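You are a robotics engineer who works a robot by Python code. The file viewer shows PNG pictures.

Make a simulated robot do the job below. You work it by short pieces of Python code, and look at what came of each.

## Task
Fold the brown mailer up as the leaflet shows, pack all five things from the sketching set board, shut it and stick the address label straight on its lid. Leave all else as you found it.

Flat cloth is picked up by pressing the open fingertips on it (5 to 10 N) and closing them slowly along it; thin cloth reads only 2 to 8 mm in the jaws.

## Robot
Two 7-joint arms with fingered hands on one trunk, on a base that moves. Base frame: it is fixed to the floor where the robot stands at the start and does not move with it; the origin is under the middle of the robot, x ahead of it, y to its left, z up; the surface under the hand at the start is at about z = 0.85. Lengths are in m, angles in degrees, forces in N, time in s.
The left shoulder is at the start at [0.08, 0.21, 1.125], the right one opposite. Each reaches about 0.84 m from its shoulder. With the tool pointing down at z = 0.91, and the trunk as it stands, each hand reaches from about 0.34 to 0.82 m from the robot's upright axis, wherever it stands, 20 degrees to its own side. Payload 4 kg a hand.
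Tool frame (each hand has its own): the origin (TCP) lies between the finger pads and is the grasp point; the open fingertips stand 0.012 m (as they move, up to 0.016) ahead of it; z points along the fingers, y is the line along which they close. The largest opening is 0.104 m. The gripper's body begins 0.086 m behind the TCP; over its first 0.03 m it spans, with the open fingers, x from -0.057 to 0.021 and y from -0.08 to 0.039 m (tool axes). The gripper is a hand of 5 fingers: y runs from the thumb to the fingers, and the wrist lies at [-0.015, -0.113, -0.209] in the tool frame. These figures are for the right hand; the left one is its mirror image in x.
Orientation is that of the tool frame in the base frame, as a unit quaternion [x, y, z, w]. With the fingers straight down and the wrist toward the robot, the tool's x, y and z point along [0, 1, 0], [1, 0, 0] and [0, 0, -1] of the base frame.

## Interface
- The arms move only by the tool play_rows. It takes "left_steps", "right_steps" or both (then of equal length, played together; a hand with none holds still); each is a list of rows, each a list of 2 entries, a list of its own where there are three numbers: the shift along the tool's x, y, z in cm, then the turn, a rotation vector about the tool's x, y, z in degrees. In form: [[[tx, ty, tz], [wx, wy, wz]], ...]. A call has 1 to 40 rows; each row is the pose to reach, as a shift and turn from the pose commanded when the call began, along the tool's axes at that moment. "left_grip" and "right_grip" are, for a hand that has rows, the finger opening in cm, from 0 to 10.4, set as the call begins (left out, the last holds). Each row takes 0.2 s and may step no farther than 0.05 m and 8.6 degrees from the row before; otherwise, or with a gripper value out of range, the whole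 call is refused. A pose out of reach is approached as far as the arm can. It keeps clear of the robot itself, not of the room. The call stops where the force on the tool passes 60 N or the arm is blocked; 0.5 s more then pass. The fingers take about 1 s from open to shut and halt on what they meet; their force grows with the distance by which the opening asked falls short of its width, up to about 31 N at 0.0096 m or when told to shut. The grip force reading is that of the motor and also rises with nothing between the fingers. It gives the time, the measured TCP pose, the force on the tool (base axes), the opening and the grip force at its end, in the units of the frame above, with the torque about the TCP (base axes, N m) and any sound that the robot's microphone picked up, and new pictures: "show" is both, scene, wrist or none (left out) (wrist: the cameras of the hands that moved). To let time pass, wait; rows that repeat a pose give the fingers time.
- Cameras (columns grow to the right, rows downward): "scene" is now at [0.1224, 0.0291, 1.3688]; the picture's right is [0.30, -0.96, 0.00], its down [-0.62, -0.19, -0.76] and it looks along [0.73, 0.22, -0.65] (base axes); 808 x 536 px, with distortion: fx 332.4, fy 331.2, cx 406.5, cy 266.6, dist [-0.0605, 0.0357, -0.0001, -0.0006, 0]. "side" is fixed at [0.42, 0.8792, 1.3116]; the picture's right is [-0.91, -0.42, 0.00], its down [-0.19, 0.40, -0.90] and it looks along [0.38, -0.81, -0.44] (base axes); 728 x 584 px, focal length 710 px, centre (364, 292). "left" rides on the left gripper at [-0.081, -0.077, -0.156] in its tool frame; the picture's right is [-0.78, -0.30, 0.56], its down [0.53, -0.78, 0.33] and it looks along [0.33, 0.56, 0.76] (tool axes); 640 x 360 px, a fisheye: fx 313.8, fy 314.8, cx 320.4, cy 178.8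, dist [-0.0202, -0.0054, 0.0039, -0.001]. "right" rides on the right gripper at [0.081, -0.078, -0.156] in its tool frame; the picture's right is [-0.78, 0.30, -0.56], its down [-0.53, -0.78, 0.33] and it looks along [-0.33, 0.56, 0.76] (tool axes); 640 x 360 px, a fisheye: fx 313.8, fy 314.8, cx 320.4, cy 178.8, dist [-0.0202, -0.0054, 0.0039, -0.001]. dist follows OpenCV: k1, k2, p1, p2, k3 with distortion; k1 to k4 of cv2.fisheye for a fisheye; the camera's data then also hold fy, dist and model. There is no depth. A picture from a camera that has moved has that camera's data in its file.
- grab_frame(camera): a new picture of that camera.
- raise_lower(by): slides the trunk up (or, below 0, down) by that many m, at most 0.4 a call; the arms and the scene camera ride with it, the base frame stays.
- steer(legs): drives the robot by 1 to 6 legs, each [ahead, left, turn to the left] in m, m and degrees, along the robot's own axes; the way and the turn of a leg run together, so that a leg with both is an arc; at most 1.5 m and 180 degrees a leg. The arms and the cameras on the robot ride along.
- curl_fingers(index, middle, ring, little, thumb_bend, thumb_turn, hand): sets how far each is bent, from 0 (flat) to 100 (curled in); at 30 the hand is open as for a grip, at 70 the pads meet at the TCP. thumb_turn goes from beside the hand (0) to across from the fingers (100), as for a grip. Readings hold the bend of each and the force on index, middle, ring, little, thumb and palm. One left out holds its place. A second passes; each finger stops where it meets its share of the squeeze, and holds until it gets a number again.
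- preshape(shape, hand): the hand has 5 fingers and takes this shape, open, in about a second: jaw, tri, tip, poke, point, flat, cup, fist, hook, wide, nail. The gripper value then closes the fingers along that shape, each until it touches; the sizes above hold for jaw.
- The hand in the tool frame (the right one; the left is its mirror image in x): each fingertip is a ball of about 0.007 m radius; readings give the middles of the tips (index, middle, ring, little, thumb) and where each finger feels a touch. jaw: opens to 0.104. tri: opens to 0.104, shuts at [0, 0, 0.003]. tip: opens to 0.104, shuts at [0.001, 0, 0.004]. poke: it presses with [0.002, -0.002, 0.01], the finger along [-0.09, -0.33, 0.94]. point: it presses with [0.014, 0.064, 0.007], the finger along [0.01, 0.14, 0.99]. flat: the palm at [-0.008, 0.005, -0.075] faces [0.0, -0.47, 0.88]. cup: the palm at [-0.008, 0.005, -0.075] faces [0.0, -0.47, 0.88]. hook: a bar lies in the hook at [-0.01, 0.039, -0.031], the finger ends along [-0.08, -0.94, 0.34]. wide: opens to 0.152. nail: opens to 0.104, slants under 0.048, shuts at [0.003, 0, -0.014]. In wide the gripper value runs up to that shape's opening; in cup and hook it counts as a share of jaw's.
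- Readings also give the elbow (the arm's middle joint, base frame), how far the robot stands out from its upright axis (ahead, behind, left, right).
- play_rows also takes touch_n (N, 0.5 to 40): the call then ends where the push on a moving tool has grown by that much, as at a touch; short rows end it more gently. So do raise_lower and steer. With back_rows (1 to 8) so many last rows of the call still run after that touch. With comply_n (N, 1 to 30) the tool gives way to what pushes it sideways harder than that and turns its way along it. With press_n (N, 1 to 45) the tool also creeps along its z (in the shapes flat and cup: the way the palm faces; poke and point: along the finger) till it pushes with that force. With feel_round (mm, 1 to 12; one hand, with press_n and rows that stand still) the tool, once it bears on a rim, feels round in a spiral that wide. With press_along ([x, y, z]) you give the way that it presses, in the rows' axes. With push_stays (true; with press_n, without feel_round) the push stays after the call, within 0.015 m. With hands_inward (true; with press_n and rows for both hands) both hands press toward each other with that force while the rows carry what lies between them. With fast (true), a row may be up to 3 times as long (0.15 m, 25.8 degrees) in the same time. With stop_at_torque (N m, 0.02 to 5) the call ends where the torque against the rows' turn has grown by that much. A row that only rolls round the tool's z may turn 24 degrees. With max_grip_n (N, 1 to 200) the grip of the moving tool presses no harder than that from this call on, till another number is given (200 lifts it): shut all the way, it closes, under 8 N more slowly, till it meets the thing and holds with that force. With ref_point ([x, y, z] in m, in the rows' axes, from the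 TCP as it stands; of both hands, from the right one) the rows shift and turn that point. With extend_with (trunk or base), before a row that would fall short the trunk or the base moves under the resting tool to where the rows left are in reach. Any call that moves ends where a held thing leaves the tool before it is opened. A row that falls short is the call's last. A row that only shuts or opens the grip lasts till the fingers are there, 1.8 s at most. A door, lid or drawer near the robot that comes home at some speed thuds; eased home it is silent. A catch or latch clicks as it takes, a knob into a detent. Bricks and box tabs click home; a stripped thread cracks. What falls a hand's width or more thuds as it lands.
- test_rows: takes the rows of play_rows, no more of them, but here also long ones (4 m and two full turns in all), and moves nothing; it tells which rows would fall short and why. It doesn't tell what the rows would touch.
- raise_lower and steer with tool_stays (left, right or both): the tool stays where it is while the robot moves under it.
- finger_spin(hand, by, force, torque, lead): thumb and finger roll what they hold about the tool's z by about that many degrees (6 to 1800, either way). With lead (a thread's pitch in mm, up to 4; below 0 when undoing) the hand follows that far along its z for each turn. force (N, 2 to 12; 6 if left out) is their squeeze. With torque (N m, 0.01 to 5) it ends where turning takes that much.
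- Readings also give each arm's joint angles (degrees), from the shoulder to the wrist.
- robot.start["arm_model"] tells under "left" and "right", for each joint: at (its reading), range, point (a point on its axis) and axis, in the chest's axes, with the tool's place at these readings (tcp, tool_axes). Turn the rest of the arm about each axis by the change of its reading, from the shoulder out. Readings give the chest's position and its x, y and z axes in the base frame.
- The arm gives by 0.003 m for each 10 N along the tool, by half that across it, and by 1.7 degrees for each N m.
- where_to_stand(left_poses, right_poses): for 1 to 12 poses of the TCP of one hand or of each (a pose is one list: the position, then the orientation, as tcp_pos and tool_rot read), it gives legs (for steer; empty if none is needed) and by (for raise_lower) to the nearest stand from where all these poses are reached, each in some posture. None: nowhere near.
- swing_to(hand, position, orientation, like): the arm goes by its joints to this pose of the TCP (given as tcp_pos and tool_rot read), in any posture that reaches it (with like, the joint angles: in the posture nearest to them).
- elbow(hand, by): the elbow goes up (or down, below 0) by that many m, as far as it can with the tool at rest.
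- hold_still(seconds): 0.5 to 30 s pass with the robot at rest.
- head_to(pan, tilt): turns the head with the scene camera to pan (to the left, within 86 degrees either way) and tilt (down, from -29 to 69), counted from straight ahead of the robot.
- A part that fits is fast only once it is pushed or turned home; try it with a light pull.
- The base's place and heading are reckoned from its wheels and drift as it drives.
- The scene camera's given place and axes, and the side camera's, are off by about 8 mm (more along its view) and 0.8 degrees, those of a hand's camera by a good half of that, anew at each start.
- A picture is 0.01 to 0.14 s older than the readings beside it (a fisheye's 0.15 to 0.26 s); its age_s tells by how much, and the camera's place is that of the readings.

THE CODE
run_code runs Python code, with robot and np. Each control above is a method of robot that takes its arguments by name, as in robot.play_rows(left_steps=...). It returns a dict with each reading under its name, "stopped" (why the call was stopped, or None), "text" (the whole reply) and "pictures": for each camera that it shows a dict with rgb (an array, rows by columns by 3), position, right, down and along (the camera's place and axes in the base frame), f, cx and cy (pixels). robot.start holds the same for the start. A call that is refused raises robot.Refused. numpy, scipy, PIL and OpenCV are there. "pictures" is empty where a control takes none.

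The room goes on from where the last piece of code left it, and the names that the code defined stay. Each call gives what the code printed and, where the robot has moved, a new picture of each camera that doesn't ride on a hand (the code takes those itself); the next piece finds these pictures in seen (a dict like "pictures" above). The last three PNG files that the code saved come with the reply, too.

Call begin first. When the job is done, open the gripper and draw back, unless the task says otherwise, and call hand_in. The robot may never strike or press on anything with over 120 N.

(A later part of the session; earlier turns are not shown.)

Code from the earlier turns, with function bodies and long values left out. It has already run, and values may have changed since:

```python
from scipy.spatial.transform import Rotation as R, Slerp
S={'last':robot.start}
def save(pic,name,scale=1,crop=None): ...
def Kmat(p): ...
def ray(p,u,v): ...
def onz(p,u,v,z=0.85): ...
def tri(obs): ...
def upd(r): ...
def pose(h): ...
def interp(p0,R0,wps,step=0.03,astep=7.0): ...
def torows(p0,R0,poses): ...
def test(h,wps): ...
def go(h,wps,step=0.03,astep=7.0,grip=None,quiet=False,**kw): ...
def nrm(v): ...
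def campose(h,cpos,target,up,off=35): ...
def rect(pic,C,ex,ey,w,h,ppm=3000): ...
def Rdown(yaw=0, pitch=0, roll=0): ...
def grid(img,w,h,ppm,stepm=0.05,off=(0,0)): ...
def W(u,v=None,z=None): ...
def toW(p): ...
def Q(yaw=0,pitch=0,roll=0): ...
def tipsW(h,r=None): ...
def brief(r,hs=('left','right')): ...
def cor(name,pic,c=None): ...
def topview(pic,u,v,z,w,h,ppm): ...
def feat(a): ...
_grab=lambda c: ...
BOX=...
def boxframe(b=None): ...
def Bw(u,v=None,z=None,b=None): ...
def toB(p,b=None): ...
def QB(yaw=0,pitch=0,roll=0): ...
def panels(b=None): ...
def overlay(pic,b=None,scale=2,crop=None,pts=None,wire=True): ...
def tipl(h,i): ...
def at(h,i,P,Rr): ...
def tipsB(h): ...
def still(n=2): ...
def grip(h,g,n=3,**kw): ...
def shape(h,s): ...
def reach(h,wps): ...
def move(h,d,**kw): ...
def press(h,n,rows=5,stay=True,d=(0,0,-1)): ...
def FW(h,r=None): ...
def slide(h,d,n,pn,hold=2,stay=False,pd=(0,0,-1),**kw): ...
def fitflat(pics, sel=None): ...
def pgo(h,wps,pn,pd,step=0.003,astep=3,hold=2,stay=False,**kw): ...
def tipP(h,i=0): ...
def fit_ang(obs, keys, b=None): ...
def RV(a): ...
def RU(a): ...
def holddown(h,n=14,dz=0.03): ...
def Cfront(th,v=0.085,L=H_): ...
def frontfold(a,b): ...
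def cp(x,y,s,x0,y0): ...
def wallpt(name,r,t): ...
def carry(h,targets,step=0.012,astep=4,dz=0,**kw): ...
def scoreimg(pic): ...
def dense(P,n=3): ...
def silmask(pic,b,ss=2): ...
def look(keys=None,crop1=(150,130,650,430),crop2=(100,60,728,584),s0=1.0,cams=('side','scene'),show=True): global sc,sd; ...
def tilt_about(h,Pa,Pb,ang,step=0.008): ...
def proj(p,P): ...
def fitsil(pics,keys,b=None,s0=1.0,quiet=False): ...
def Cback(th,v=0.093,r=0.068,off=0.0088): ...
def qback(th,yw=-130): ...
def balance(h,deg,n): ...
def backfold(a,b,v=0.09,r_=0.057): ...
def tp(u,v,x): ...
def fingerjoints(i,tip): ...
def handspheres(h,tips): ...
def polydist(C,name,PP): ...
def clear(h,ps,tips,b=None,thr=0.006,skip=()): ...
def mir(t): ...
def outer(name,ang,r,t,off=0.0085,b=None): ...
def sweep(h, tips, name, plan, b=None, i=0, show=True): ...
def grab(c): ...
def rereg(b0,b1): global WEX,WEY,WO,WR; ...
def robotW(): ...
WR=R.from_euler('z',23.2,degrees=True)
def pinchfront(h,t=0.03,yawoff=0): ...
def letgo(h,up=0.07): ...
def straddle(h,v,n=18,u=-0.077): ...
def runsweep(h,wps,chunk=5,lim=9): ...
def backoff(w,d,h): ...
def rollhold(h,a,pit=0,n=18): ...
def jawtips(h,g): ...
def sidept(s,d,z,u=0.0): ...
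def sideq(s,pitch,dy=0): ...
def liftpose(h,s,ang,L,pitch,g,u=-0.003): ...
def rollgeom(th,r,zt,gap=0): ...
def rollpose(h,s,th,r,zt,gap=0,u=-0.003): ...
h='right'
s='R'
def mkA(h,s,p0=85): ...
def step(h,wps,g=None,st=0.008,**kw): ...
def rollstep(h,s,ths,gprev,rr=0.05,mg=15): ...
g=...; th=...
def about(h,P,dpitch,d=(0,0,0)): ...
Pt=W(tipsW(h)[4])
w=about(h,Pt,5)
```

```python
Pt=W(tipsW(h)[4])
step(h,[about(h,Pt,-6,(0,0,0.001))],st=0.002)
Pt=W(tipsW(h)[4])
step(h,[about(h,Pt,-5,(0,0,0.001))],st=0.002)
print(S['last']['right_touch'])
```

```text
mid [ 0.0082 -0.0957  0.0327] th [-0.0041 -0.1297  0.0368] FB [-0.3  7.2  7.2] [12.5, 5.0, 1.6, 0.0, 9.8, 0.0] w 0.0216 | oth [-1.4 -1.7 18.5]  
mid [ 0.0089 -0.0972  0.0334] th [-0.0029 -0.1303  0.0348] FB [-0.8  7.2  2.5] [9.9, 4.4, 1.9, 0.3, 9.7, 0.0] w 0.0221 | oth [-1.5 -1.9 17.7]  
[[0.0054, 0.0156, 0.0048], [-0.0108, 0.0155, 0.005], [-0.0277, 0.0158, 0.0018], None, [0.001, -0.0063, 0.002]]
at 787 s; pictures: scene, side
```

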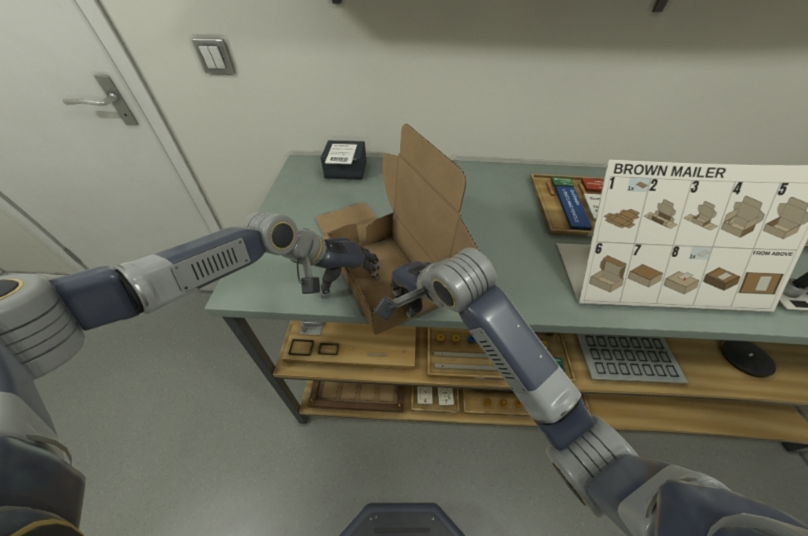

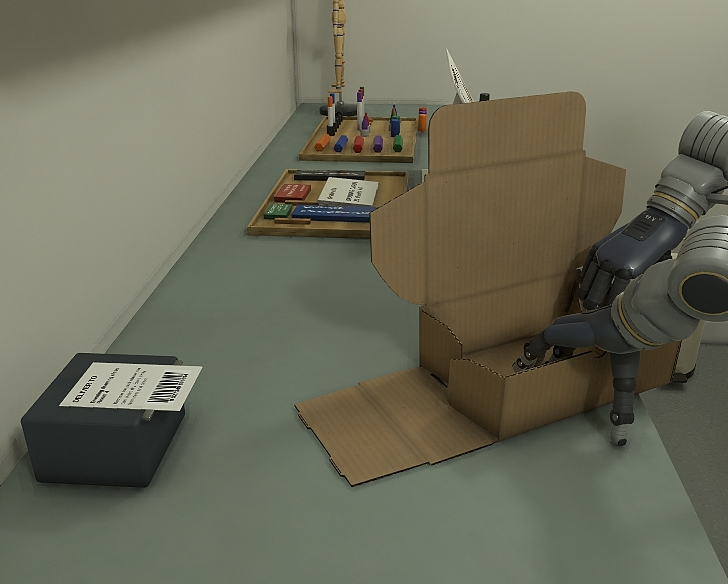

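```python
Pt=W(tipsW(h)[4])
step(h,[about(h,Pt,-4,(0,0.0005,0.001))],st=0.002)
r=upd(robot.play_rows(right_steps=still(6),right_grip=0.8,max_grip_n=18,comply_n=4)); print(r['text'])
step(h,[pose(h)])
```

```text
mid [ 0.0097 -0.0962  0.0359] th [-0.0019 -0.1286  0.034 ] FB [-0.7  4.6  1.2] [7.6, 3.6, 1.2, 0.9, 9.5, 0.0] w 0.0213 | oth [-1.1 -1.5 17.8]  
time_s: 792.0
left_tcp_pos: [0.4856, 0.2021, 0.8629]
left_tool_rot: [0.903, 0.426, 0.056, -0.01]
left_ft_force: [-0.9, 0.2, 18.4]
left_mean force: [-2.31, -0.02, 18.32]
left_still pressing with: 18
left_ft_torque: [-0.59, -0.92, -0.07]
left_grip_width: 0.0941
left_finger_force: 0.0
left_shape: jaw
left_bend: [31.0, 30.0, 30.0, 31.0, 36.0, 97.0]
left_finger forces: [0.1, 17.5, 0.1, 0.0, 0.1, 0.0]
left_fingertips: [[-0.0053, 0.0593, 0.0026], [0.0108, 0.0594, 0.0039], [0.0279, 0.0584, -0.0006], [0.0432, 0.0572, -0.0191], [-0.0002, -0.0587, 0.0006]]
left_touch: [-, [0.0069, 0.0621, 0.0111], -, -, -]
left_joint angles: [38.6, 75.4, -100.0, 71.7, 97.0, -39.9, -38.6]
left_elbow: [0.1055, 0.3534, 1.1362]
right_tcp_pos: [0.4577, 0.0544, 0.8887]
right_tool_rot: [0.339, 0.94, 0.043, 0.017]
right_ft_force: [0.9, 0.7, 1.9]
right_mean force: [1.77, 2.85, 0.94]
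right_ft_torque: [-0.01, -0.02, 0.11]
right_grip_width: 0.0207
right_finger_force: 18.2
right_shape: jaw
right_bend: [61.0, 61.0, 61.0, 64.0, 63.0, 100.0]
right_finger forces: [8.8, 4.4, 1.4, 1.2, 14.5, 0.0]
right_fingertips: [[0.0059, 0.0188, 0.0037], [-0.0113, 0.0189, 0.0042], [-0.0282, 0.0189, 0.0002], [-0.0432, 0.0174, -0.0125], [0.0012, -0.0119, 0.0008]]
right_touch: [[0.0058, 0.0141, 0.0046], [-0.0106, 0.0135, 0.0051], [-0.0277, 0.0144, 0.0006], [-0.0428, 0.0117, -0.0112], [0.0013, -0.0067, 0.0024]]
right_joint angles: [13.6, 26.9, -46.5, 99.4, 13.1, -75.4, 11.1]
right_elbow: [0.2676, -0.2907, 0.9332]
right joints allow a turn about the tool's z of: [190.0, -190.0]
trunk travel left (down, up): [-0.583, 0.257]
robot x, y, heading: [-0.0108, -0.1336, 22.4]
stands out: [0.657, 0.27, 0.472, 0.318]
chest position: [-0.0087, -0.1318, 1.2088]
chest axes: [[0.9234, 0.3838, -0.0005], [-0.3838, 0.9234, -0.0007], [0.0002, 0.0009, 1.0]]
head pan, tilt: [-0.1, 48.0]
mid [ 0.008  -0.0985  0.0361] th [-0.0045 -0.1295  0.0366] FB [-0.8  2.1  2.1] [9.0, 4.5, 1.6, 1.2, 14.0, 0.0] w 0.0207 | oth [-1.4 -1.7 17.8]
at 793 s; pictures: scene, side
```

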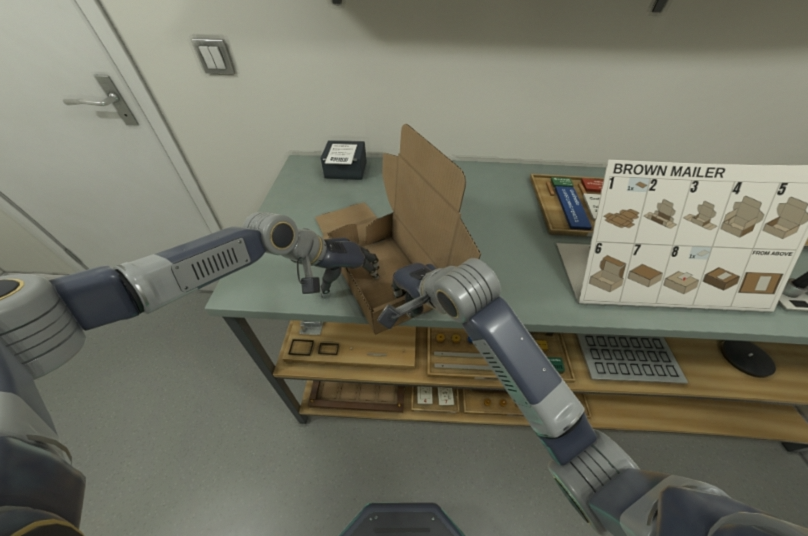

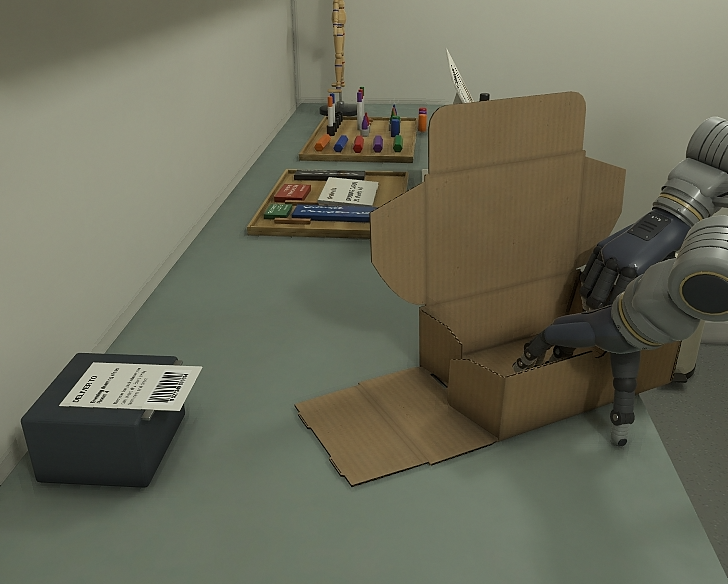

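```python
def snd(r): return [l for l in r['text'].split('\n') if any(w in l.lower() for w in('sound','heard','click','microphone','thud','crack'))]
for mg in (23,30):
    r=upd(robot.play_rows(right_steps=still(5),right_grip=0.0,max_grip_n=mg,comply_n=4)); print(mg,r['right_grip_width'],r['right_finger forces'],FW(h),snd(r))
    if r['right_grip_width']<0.012: break
print(tipsB(h))
sc=grab('scene'); sd=grab('side'); save(sc,'a',6,(350,240,470,350)); save(sd,'b',4,(500,220,728,420)); save(grab('right'),'c',2)
```

```text
23 0.018 [10.3, 5.9, 1.8, 0.8, 18.4, 0.1] [0.27 1.13 2.59] []
30 0.011 [12.3, 6.3, 1.3, 2.1, 25.9, 0.1] [-3.27 -1.08  1.55] []
[[-0.0085 -0.1083  0.0344]
 [ 0.0088 -0.1086  0.0344]
 [ 0.0254 -0.1075  0.0378]
 [ 0.0395 -0.1077  0.0498]
 [-0.0033 -0.1263  0.0334]]
at 800 s; pictures: scene, side, a.png, b.png, c.png
```

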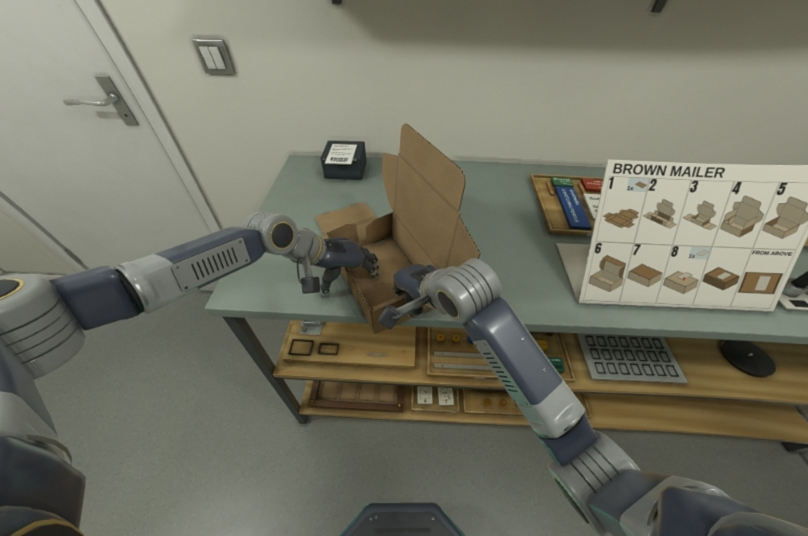

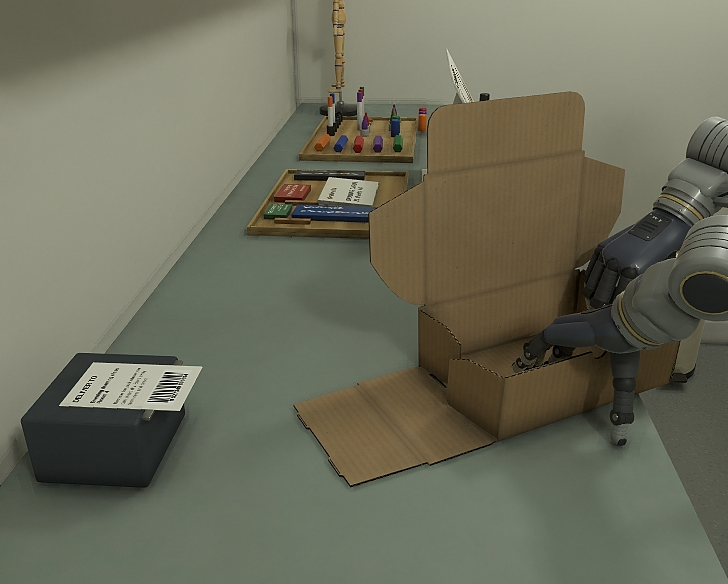

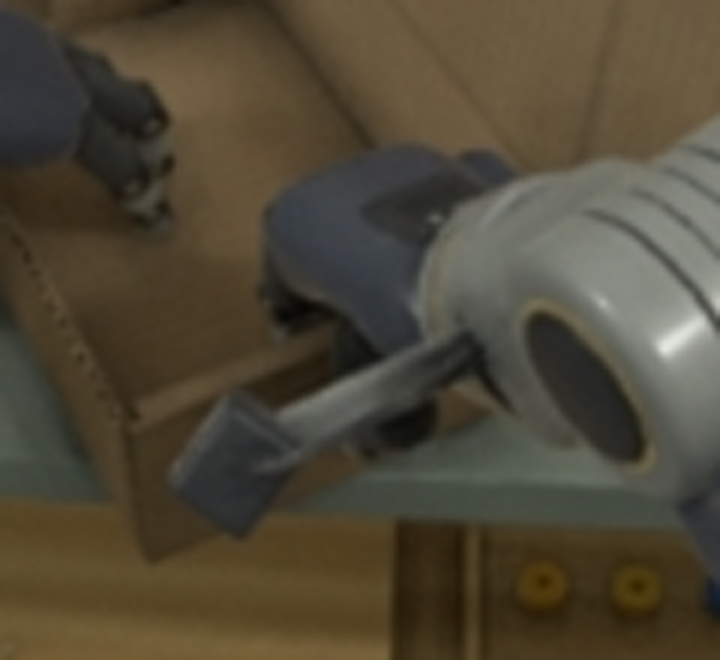

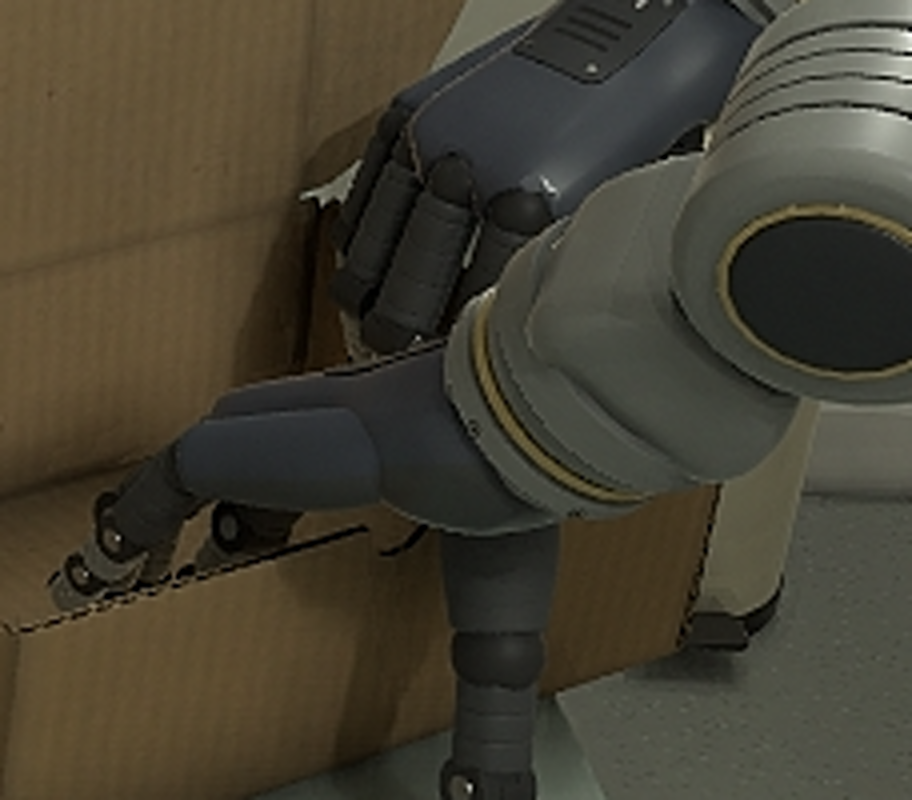

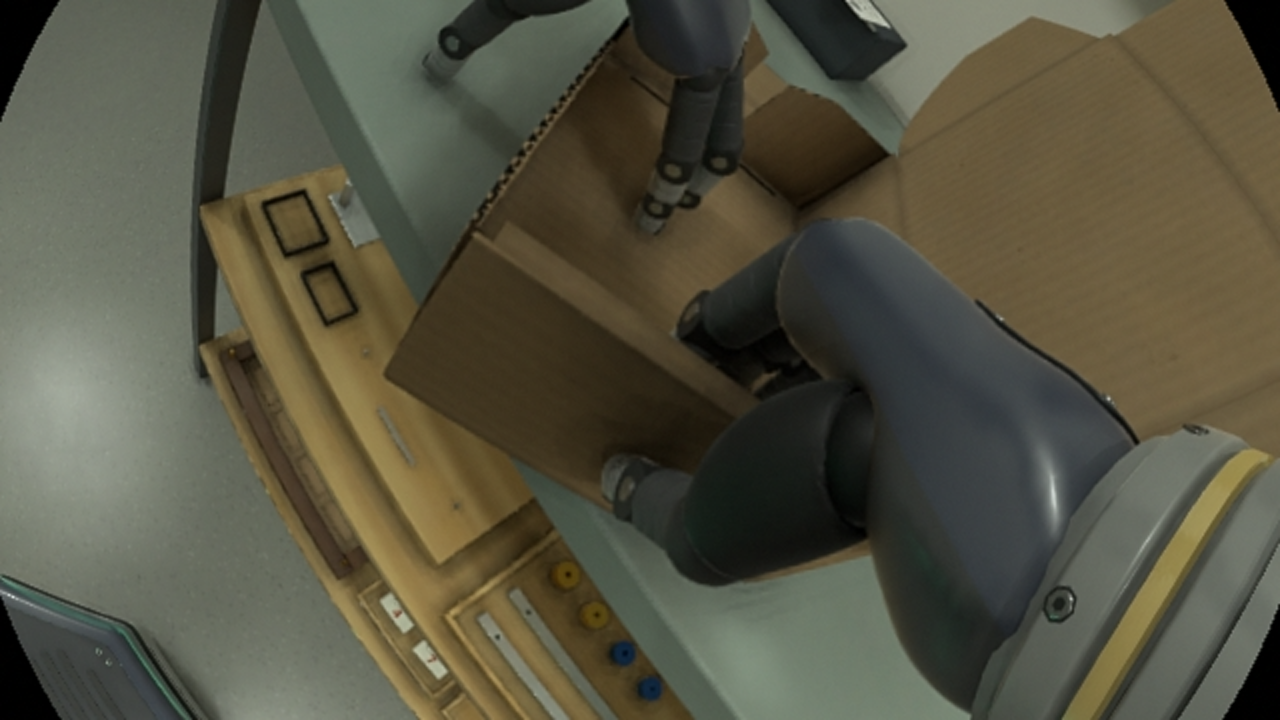

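```python
r=upd(robot.play_rows(right_steps=still(6),right_grip=0.0,max_grip_n=200,comply_n=4)); print('\n'.join(l for l in r['text'].split('\n') if not l.startswith('left')))
print(r.keys())
```

```text
time_s: 803.3
right_tcp_pos: [0.4551, 0.0512, 0.8881]
right_tool_rot: [0.339, 0.94, 0.041, 0.014]
right_ft_force: [-3.0, -2.4, -0.4]
right_mean force: [-3.53, -2.25, 0.46]
right_ft_torque: [0.0, 0.06, 0.16]
right_grip_width: 0.0108
right_finger_force: 31.0
right_shape: jaw
right_bend: [68.0, 67.0, 66.0, 67.0, 67.0, 100.0]
right_finger forces: [12.5, 6.2, 1.4, 2.2, 26.0, 0.0]
right_fingertips: [[0.0043, 0.0112, 0.0029], [-0.0105, 0.0114, 0.0024], [-0.0277, 0.0131, -0.0009], [-0.0435, 0.0134, -0.0122], [-0.0003, -0.0069, 0.0014]]
right_touch: [[0.0055, 0.0071, 0.0031], [-0.0106, 0.007, 0.0024], [-0.0275, 0.008, -0.0013], [-0.0429, 0.0092, -0.013], [0.0, -0.0016, 0.0016]]
right_joint angles: [13.7, 26.7, -46.5, 99.5, 13.4, -75.7, 10.9]
right_elbow: [0.2678, -0.2903, 0.9351]
right joints allow a turn about the tool's z of: [190.0, -190.0]
trunk travel left (down, up): [-0.583, 0.257]
robot x, y, heading: [-0.0108, -0.1336, 22.4]
stands out: [0.658, 0.27, 0.471, 0.318]
chest position: [-0.0095, -0.132, 1.208]
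chest axes: [[0.9235, 0.3837, -0.0001], [-0.3837, 0.9235, -0.0002], [0.0, 0.0003, 1.0]]
head pan, tilt: [-0.1, 48.0]
dict_keys(['stopped', 'text', 'time_s', 'left_tcp_pos', 'left_tool_rot', 'left_ft_force', 'left_mean force', 'left_still pressing with', 'left_ft_torque', 'left_grip_width', 'left_finger_force', 'left_shape', 'left_bend', 'left_finger forces', 'left_fingertips', 'left_touch', 'left_joint angles', 'left_elbow', 'right_tcp_pos', 'right_tool_rot', 'right_ft_force', 'right_mean force', 'right_ft_torque', 'right_grip_width', 'right_finger_force', 'right_shape', 'right_bend', 'right_finger forces', 'right_fingertips', 'right_touch', 'right_joint angles', 'right_elbow', "right joints allow a turn about the tool's z of", 'trunk travel left (down, up)', 'robot x, y, heading', 'stands out', 'chest position', 'chest axes', 'head pan, tilt', 'pictures'])
at 803 s; pictures: scene, side
```

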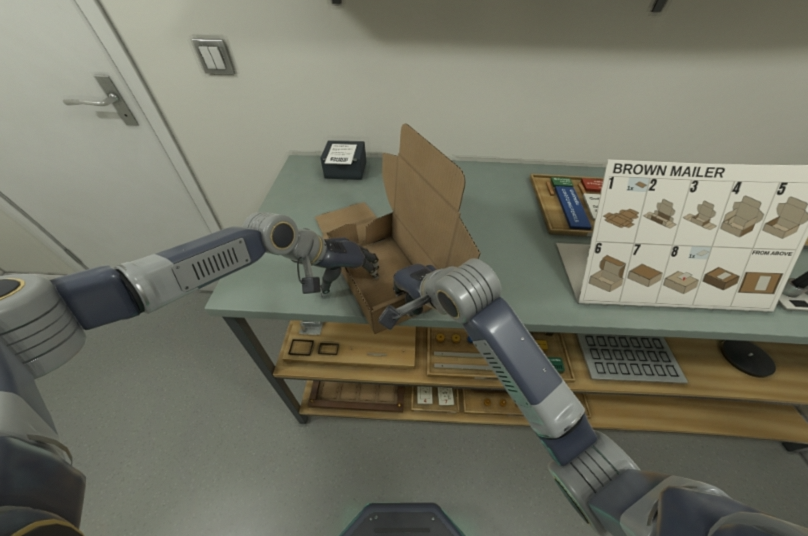

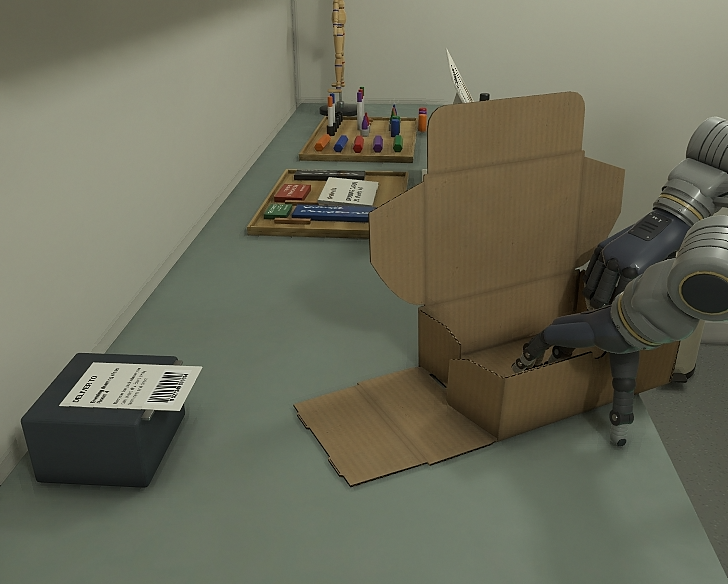

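```python
KNOWN=set(r.keys())
def news(r): return {k:v for k,v in r.items() if k not in KNOWN and 'mean force' not in k and 'still pressing' not in k and 'joints allow' not in k}
for mg in (15,7,3,1):
    r=upd(robot.play_rows(right_steps=still(5),right_grip=0.0,max_grip_n=mg)); T=np.array(r['right_fingertips']); print(mg,r['right_grip_width'],round(T[1,1]-T[4,1],4),r['right_finger forces'],FW(h),snd(r),news(r))
```

```text
15 0.0113 0.0189 [5.5, 2.1, 0.7, 1.5, 12.5, 0.0] [-3.13 -0.34  0.91] [] {}
7 0.011 0.0226 [1.9, 0.5, 0.2, 1.0, 6.5, 0.1] [-2.55 -0.53  0.9 ] [] {}
3 0.012 0.0245 [0.4, 0.0, 0.0, 0.4, 2.3, 0.0] [-2.13 -0.37  0.88] ['heard: click, click, click, click'] {'heard': 'click, click, click, click'}
1 0.0117 0.0266 [0.0, 0.0, 0.0, 0.2, 0.5, 0.1] [-0.71 -0.04  0.3 ] [] {}
at 811 s; pictures: scene, side
```

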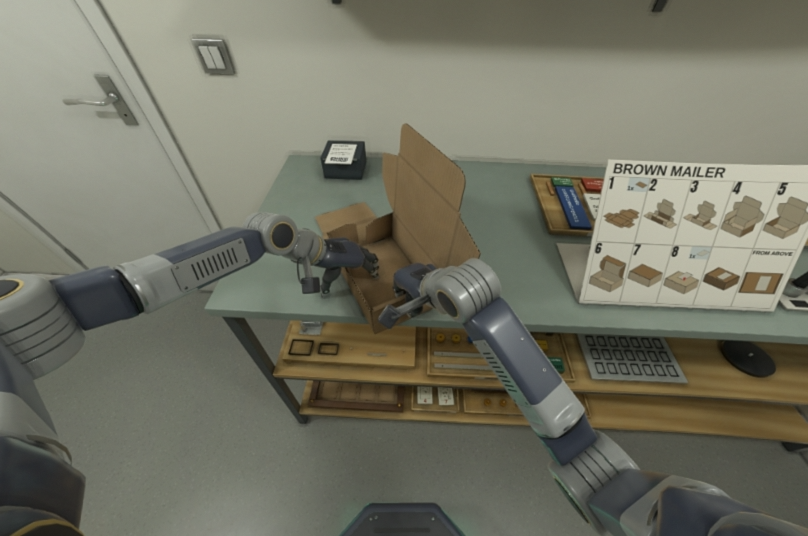

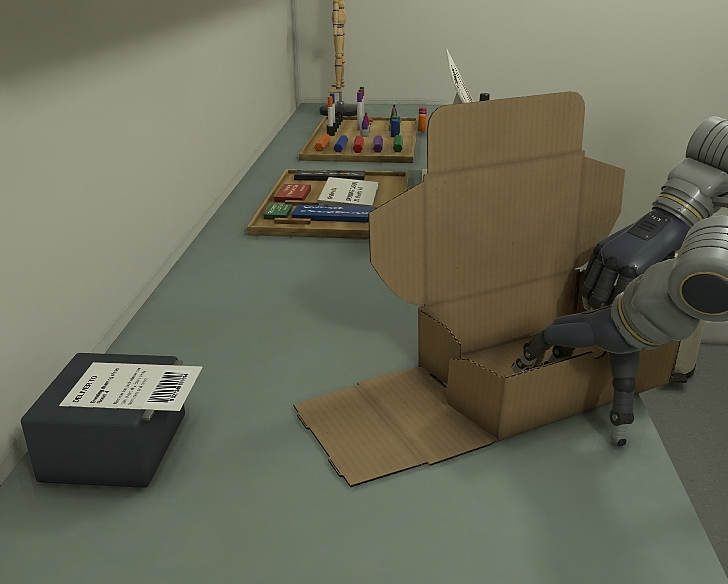

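```python
r=grip(h,5.0,n=5,max_grip_n=200); print(snd(r))
r=move(h,[0,0,0.09],step=0.015,quiet=True); print(snd(r))
go(h,[(W(-0.25,-0.16,0.16),Q(25,10))],step=0.03)
BOX.update(sR=90,tR=90,iR=90,eFR=90,eBR=90,back=87)
look(['u','v','yaw','back'],crop1=(310,200,580,420),crop2=(350,150,728,480),s0=0.5); save(grab('right'),'c',2)
```

```text
[]
[]
t=819.0 stop=None
 right: tcpW=[-0.2523 -0.1616  0.1612] F=[-0.4 -0.2 -0.7] w=0.0486 ff=[0.1, 0.0, 0.1, 0.0, 0.0, 0.0] q=[40, 24, -30, 131, 37, -104, -9] elW=[-0.51 -0.27  0.08]
sil {'u': -0.053, 'v': 0.0615, 'yaw': -63.0, 'back': 83.2}
at 821 s; pictures: scene, side, a.png, b.png, c.png
```

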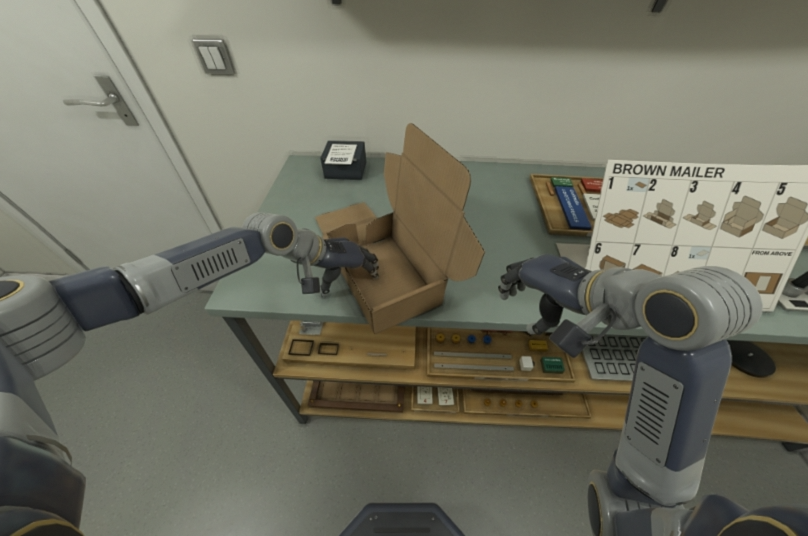

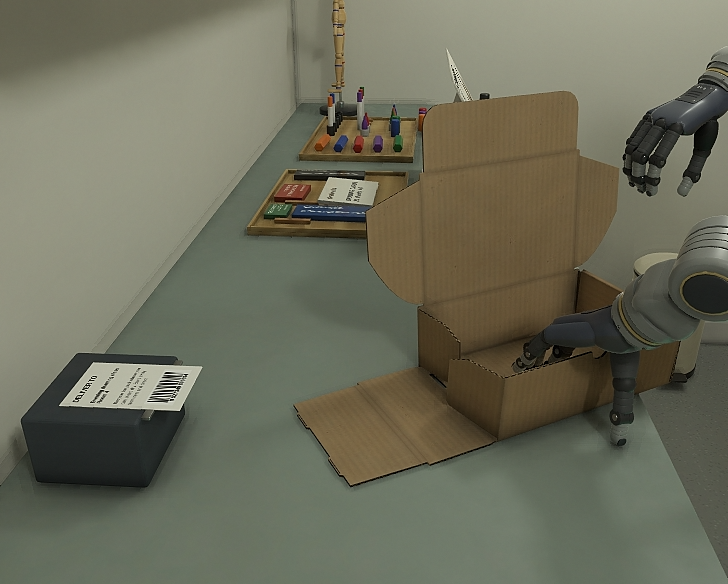

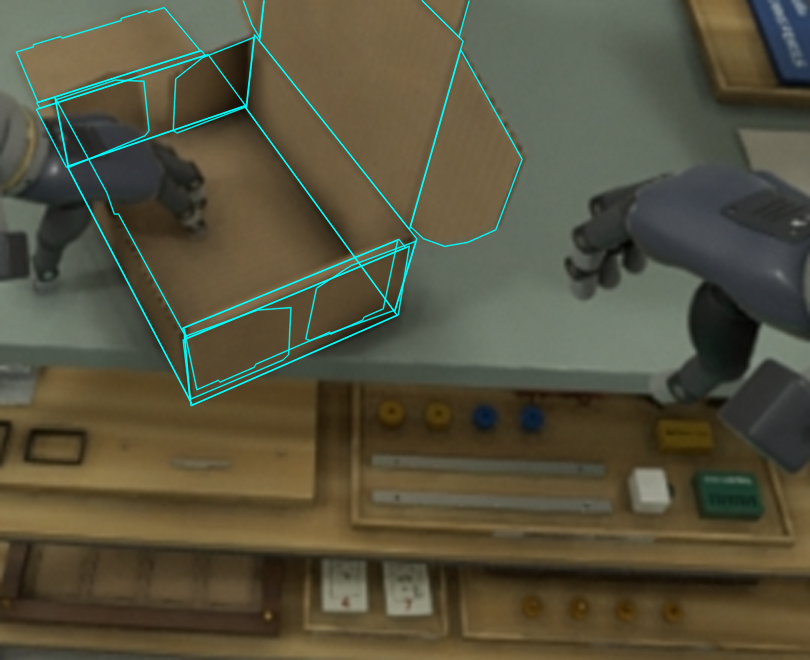

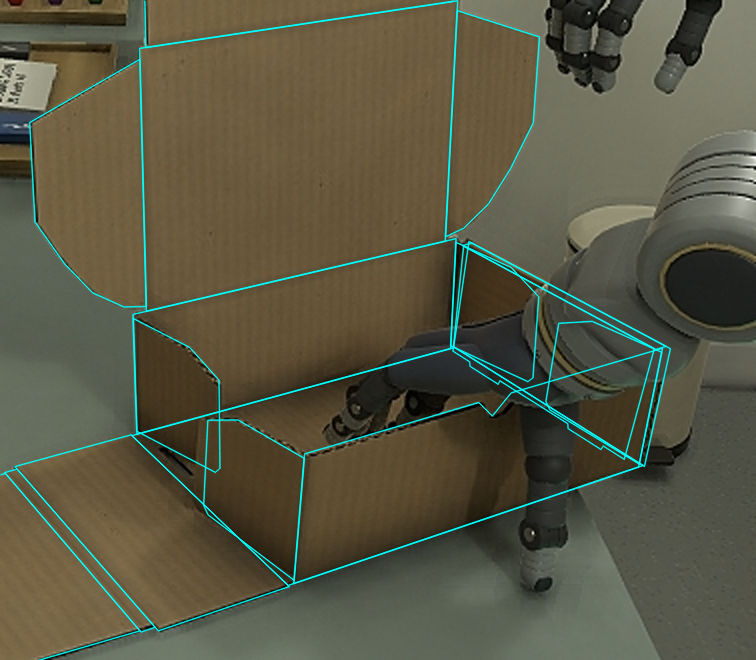

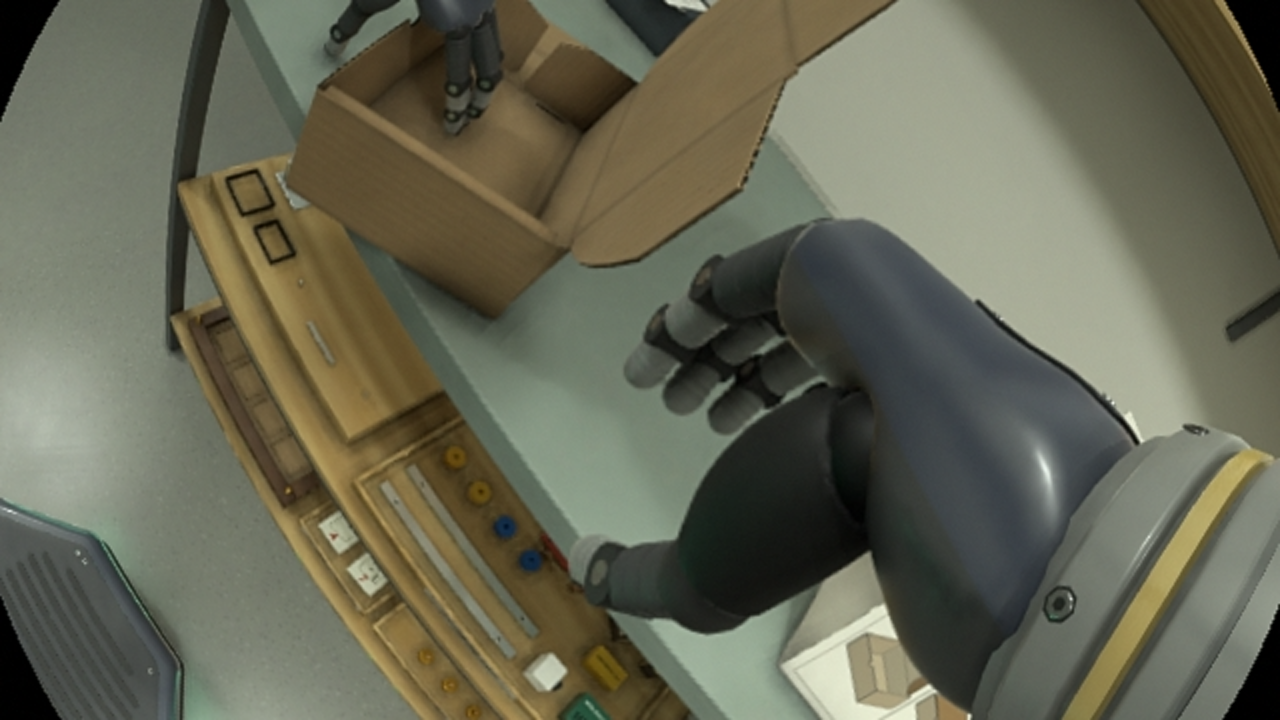

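```python
move('left',[0,0,0.11],step=0.015,quiet=True)
go('right',[(W(-0.27,-0.25,0.17),Q(25,5))],step=0.03,quiet=True)
look(['u','v','yaw'],s0=0.5,show=False)
pinchfront('left',-0.015,-2)
look(['u','v','yaw'],s0=1,show=False)
r=carry('left',[(-0.02,0.05,-35),(-0.005,0.03,5)])
letgo('left')
go('left',[(W(-0.24,0.27,0.17),Q(-25,5))],step=0.03)
look(['u','v','yaw'],crop1=(200,60,650,460), crop2=(150,40,728,480),s0=2)
```

```text
sil {'u': -0.053, 'v': 0.0615, 'yaw': -63.0}
pinch [14.9, 5.8, 3.3, 0.0, 23.7, 0.0]
sil {'u': -0.05, 'v': 0.0655, 'yaw': -59.2}
t=838.4 stop=None
 left: tcpW=[-0.0806  0.0096  0.0556] F=[ 0.3 -0.3 -0.2] w=0.0 ff=[15.4, 5.5, 3.2, 0.0, 24.1, 0.0] q=[10, 88, -106, 77, 54, -63, 81] elW=[-0.29  0.3   0.35]
t=850.7 stop=None
 left: tcpW=[-0.2407  0.2688  0.1723] F=[ 0.8 -0.4  0.1] w=0.0955 ff=[0.0, 0.1, 0.0, 0.0, 0.1, 0.0] q=[88, 98, -91, 124, 85, -43, 17] elW=[-0.58  0.53  0.4 ]
sil {'u': -0.008, 'v': 0.034, 'yaw': 6.1}
at 851 s; pictures: scene, side, a.png, b.png
```

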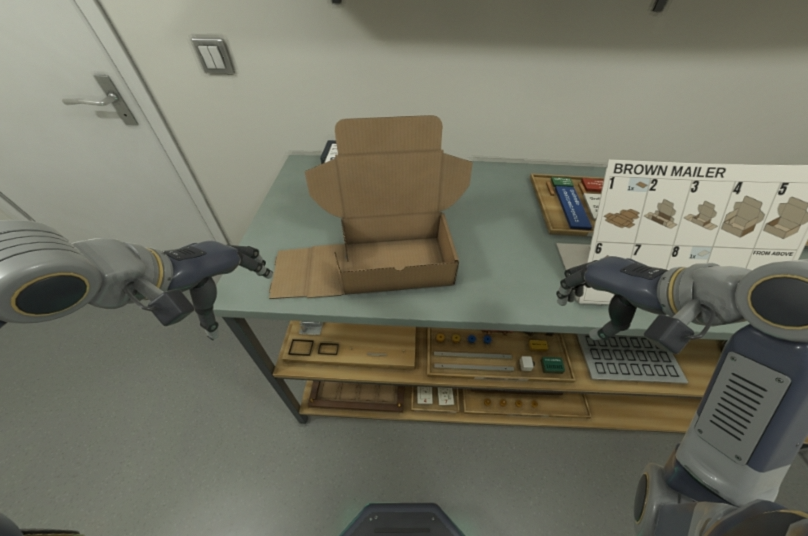

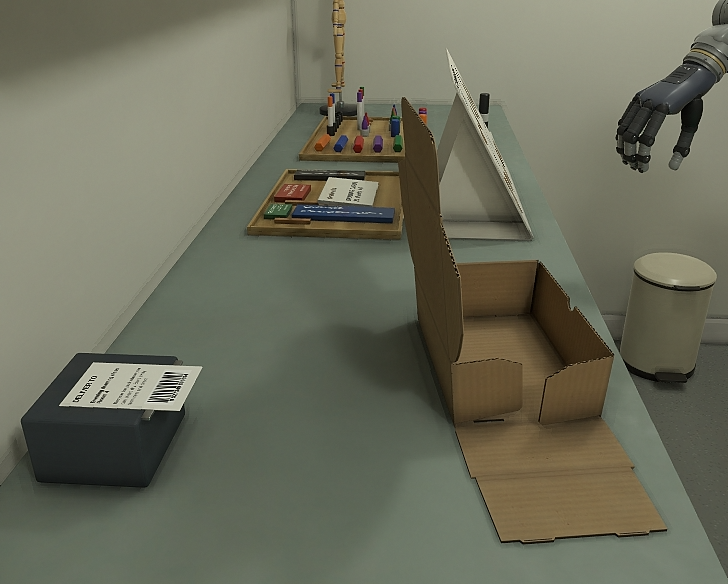

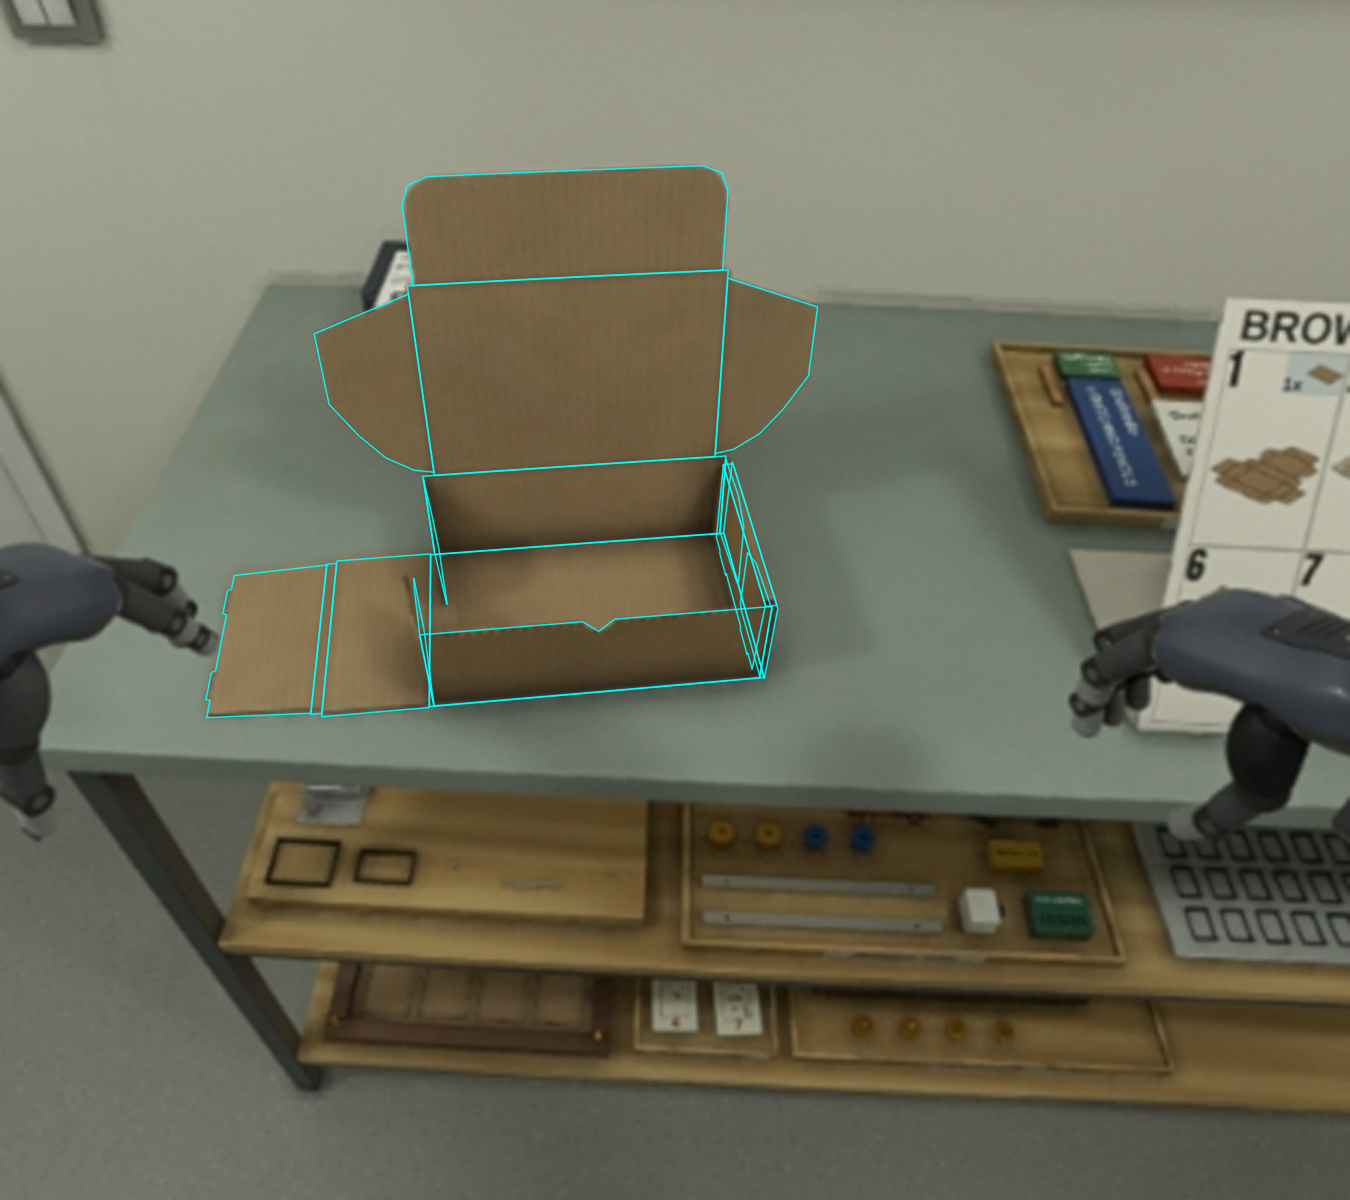

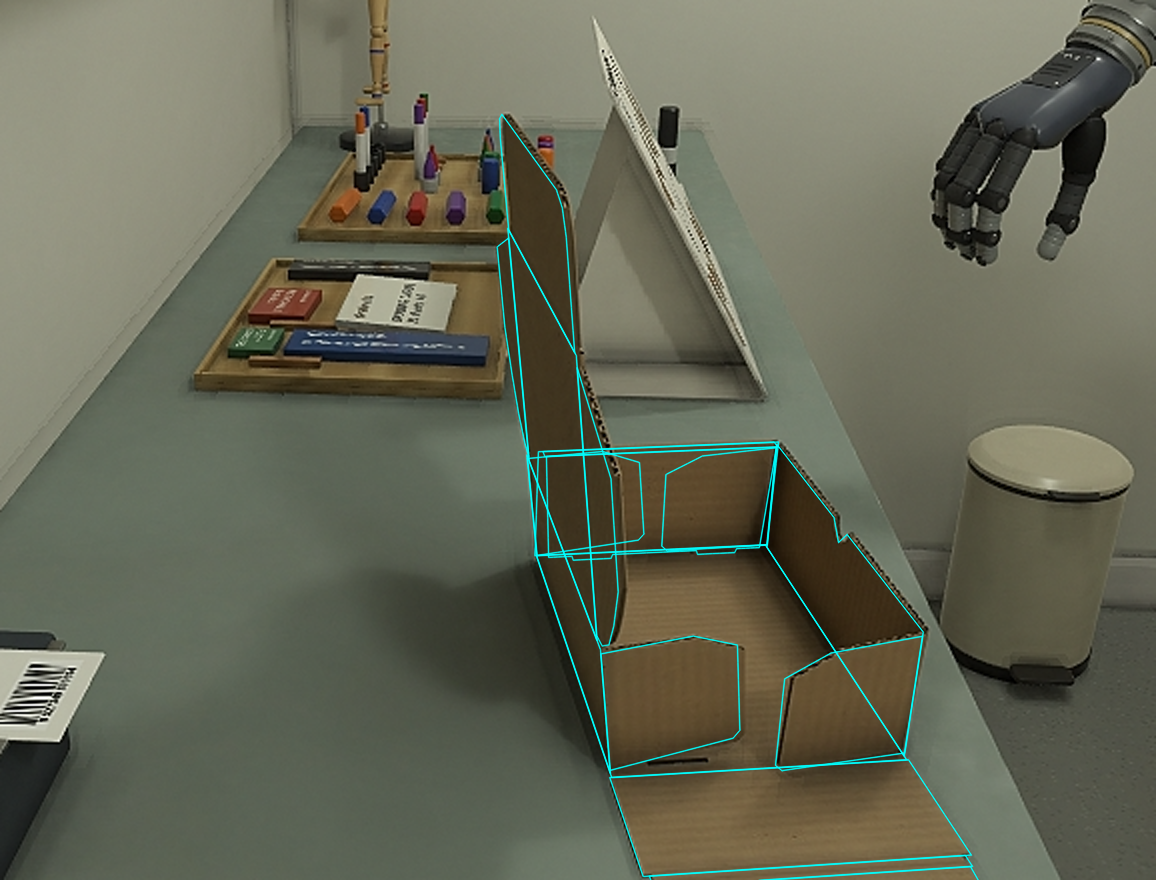

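```python
save(sd,'c',6,(430,245,570,330))
go('right',[(Bw(-0.10,0.0,0.19),QB(0,0))],step=0.04)
pinchfront('right',0.015,2)
look(['u','v','yaw'],s0=1,show=False)
r=carry('right',[(-0.02,0.01,35),(-0.058,-0.01,66)])
look(['u','v','yaw'],crop1=(200,60,650,460), crop2=(150,40,728,480),s0=2)
```

```text
t=855.2 stop=None
 right: tcpW=[-0.1082  0.0231  0.1906] F=[-0.1  0.1  1.1] w=0.0486 ff=[0.1, 0.1, 0.1, 0.1, 0.0, 0.1] q=[2, 64, -47, 86, 24, -101, 42] elW=[-0.32 -0.22  0.21]
pinch [15.6, 5.0, 3.8, 0.0, 24.4, 0.1]
sil {'u': -0.011, 'v': 0.0335, 'yaw': 6.1}
t=866.9 stop=None
 right: tcpW=[-0.1024 -0.0734  0.0572] F=[ 0.8 -0.  -0.2] w=0.0 ff=[17.6, 4.7, 1.8, 0.0, 24.0, 0.0] q=[27, 53, -52, 72, 67, -79, -43] elW=[-0.39 -0.31  0.17]
sil {'u': -0.0515, 'v': -0.016, 'yaw': 58.9}
at 867 s; pictures: scene, side, c.png, a.png, b.png
```

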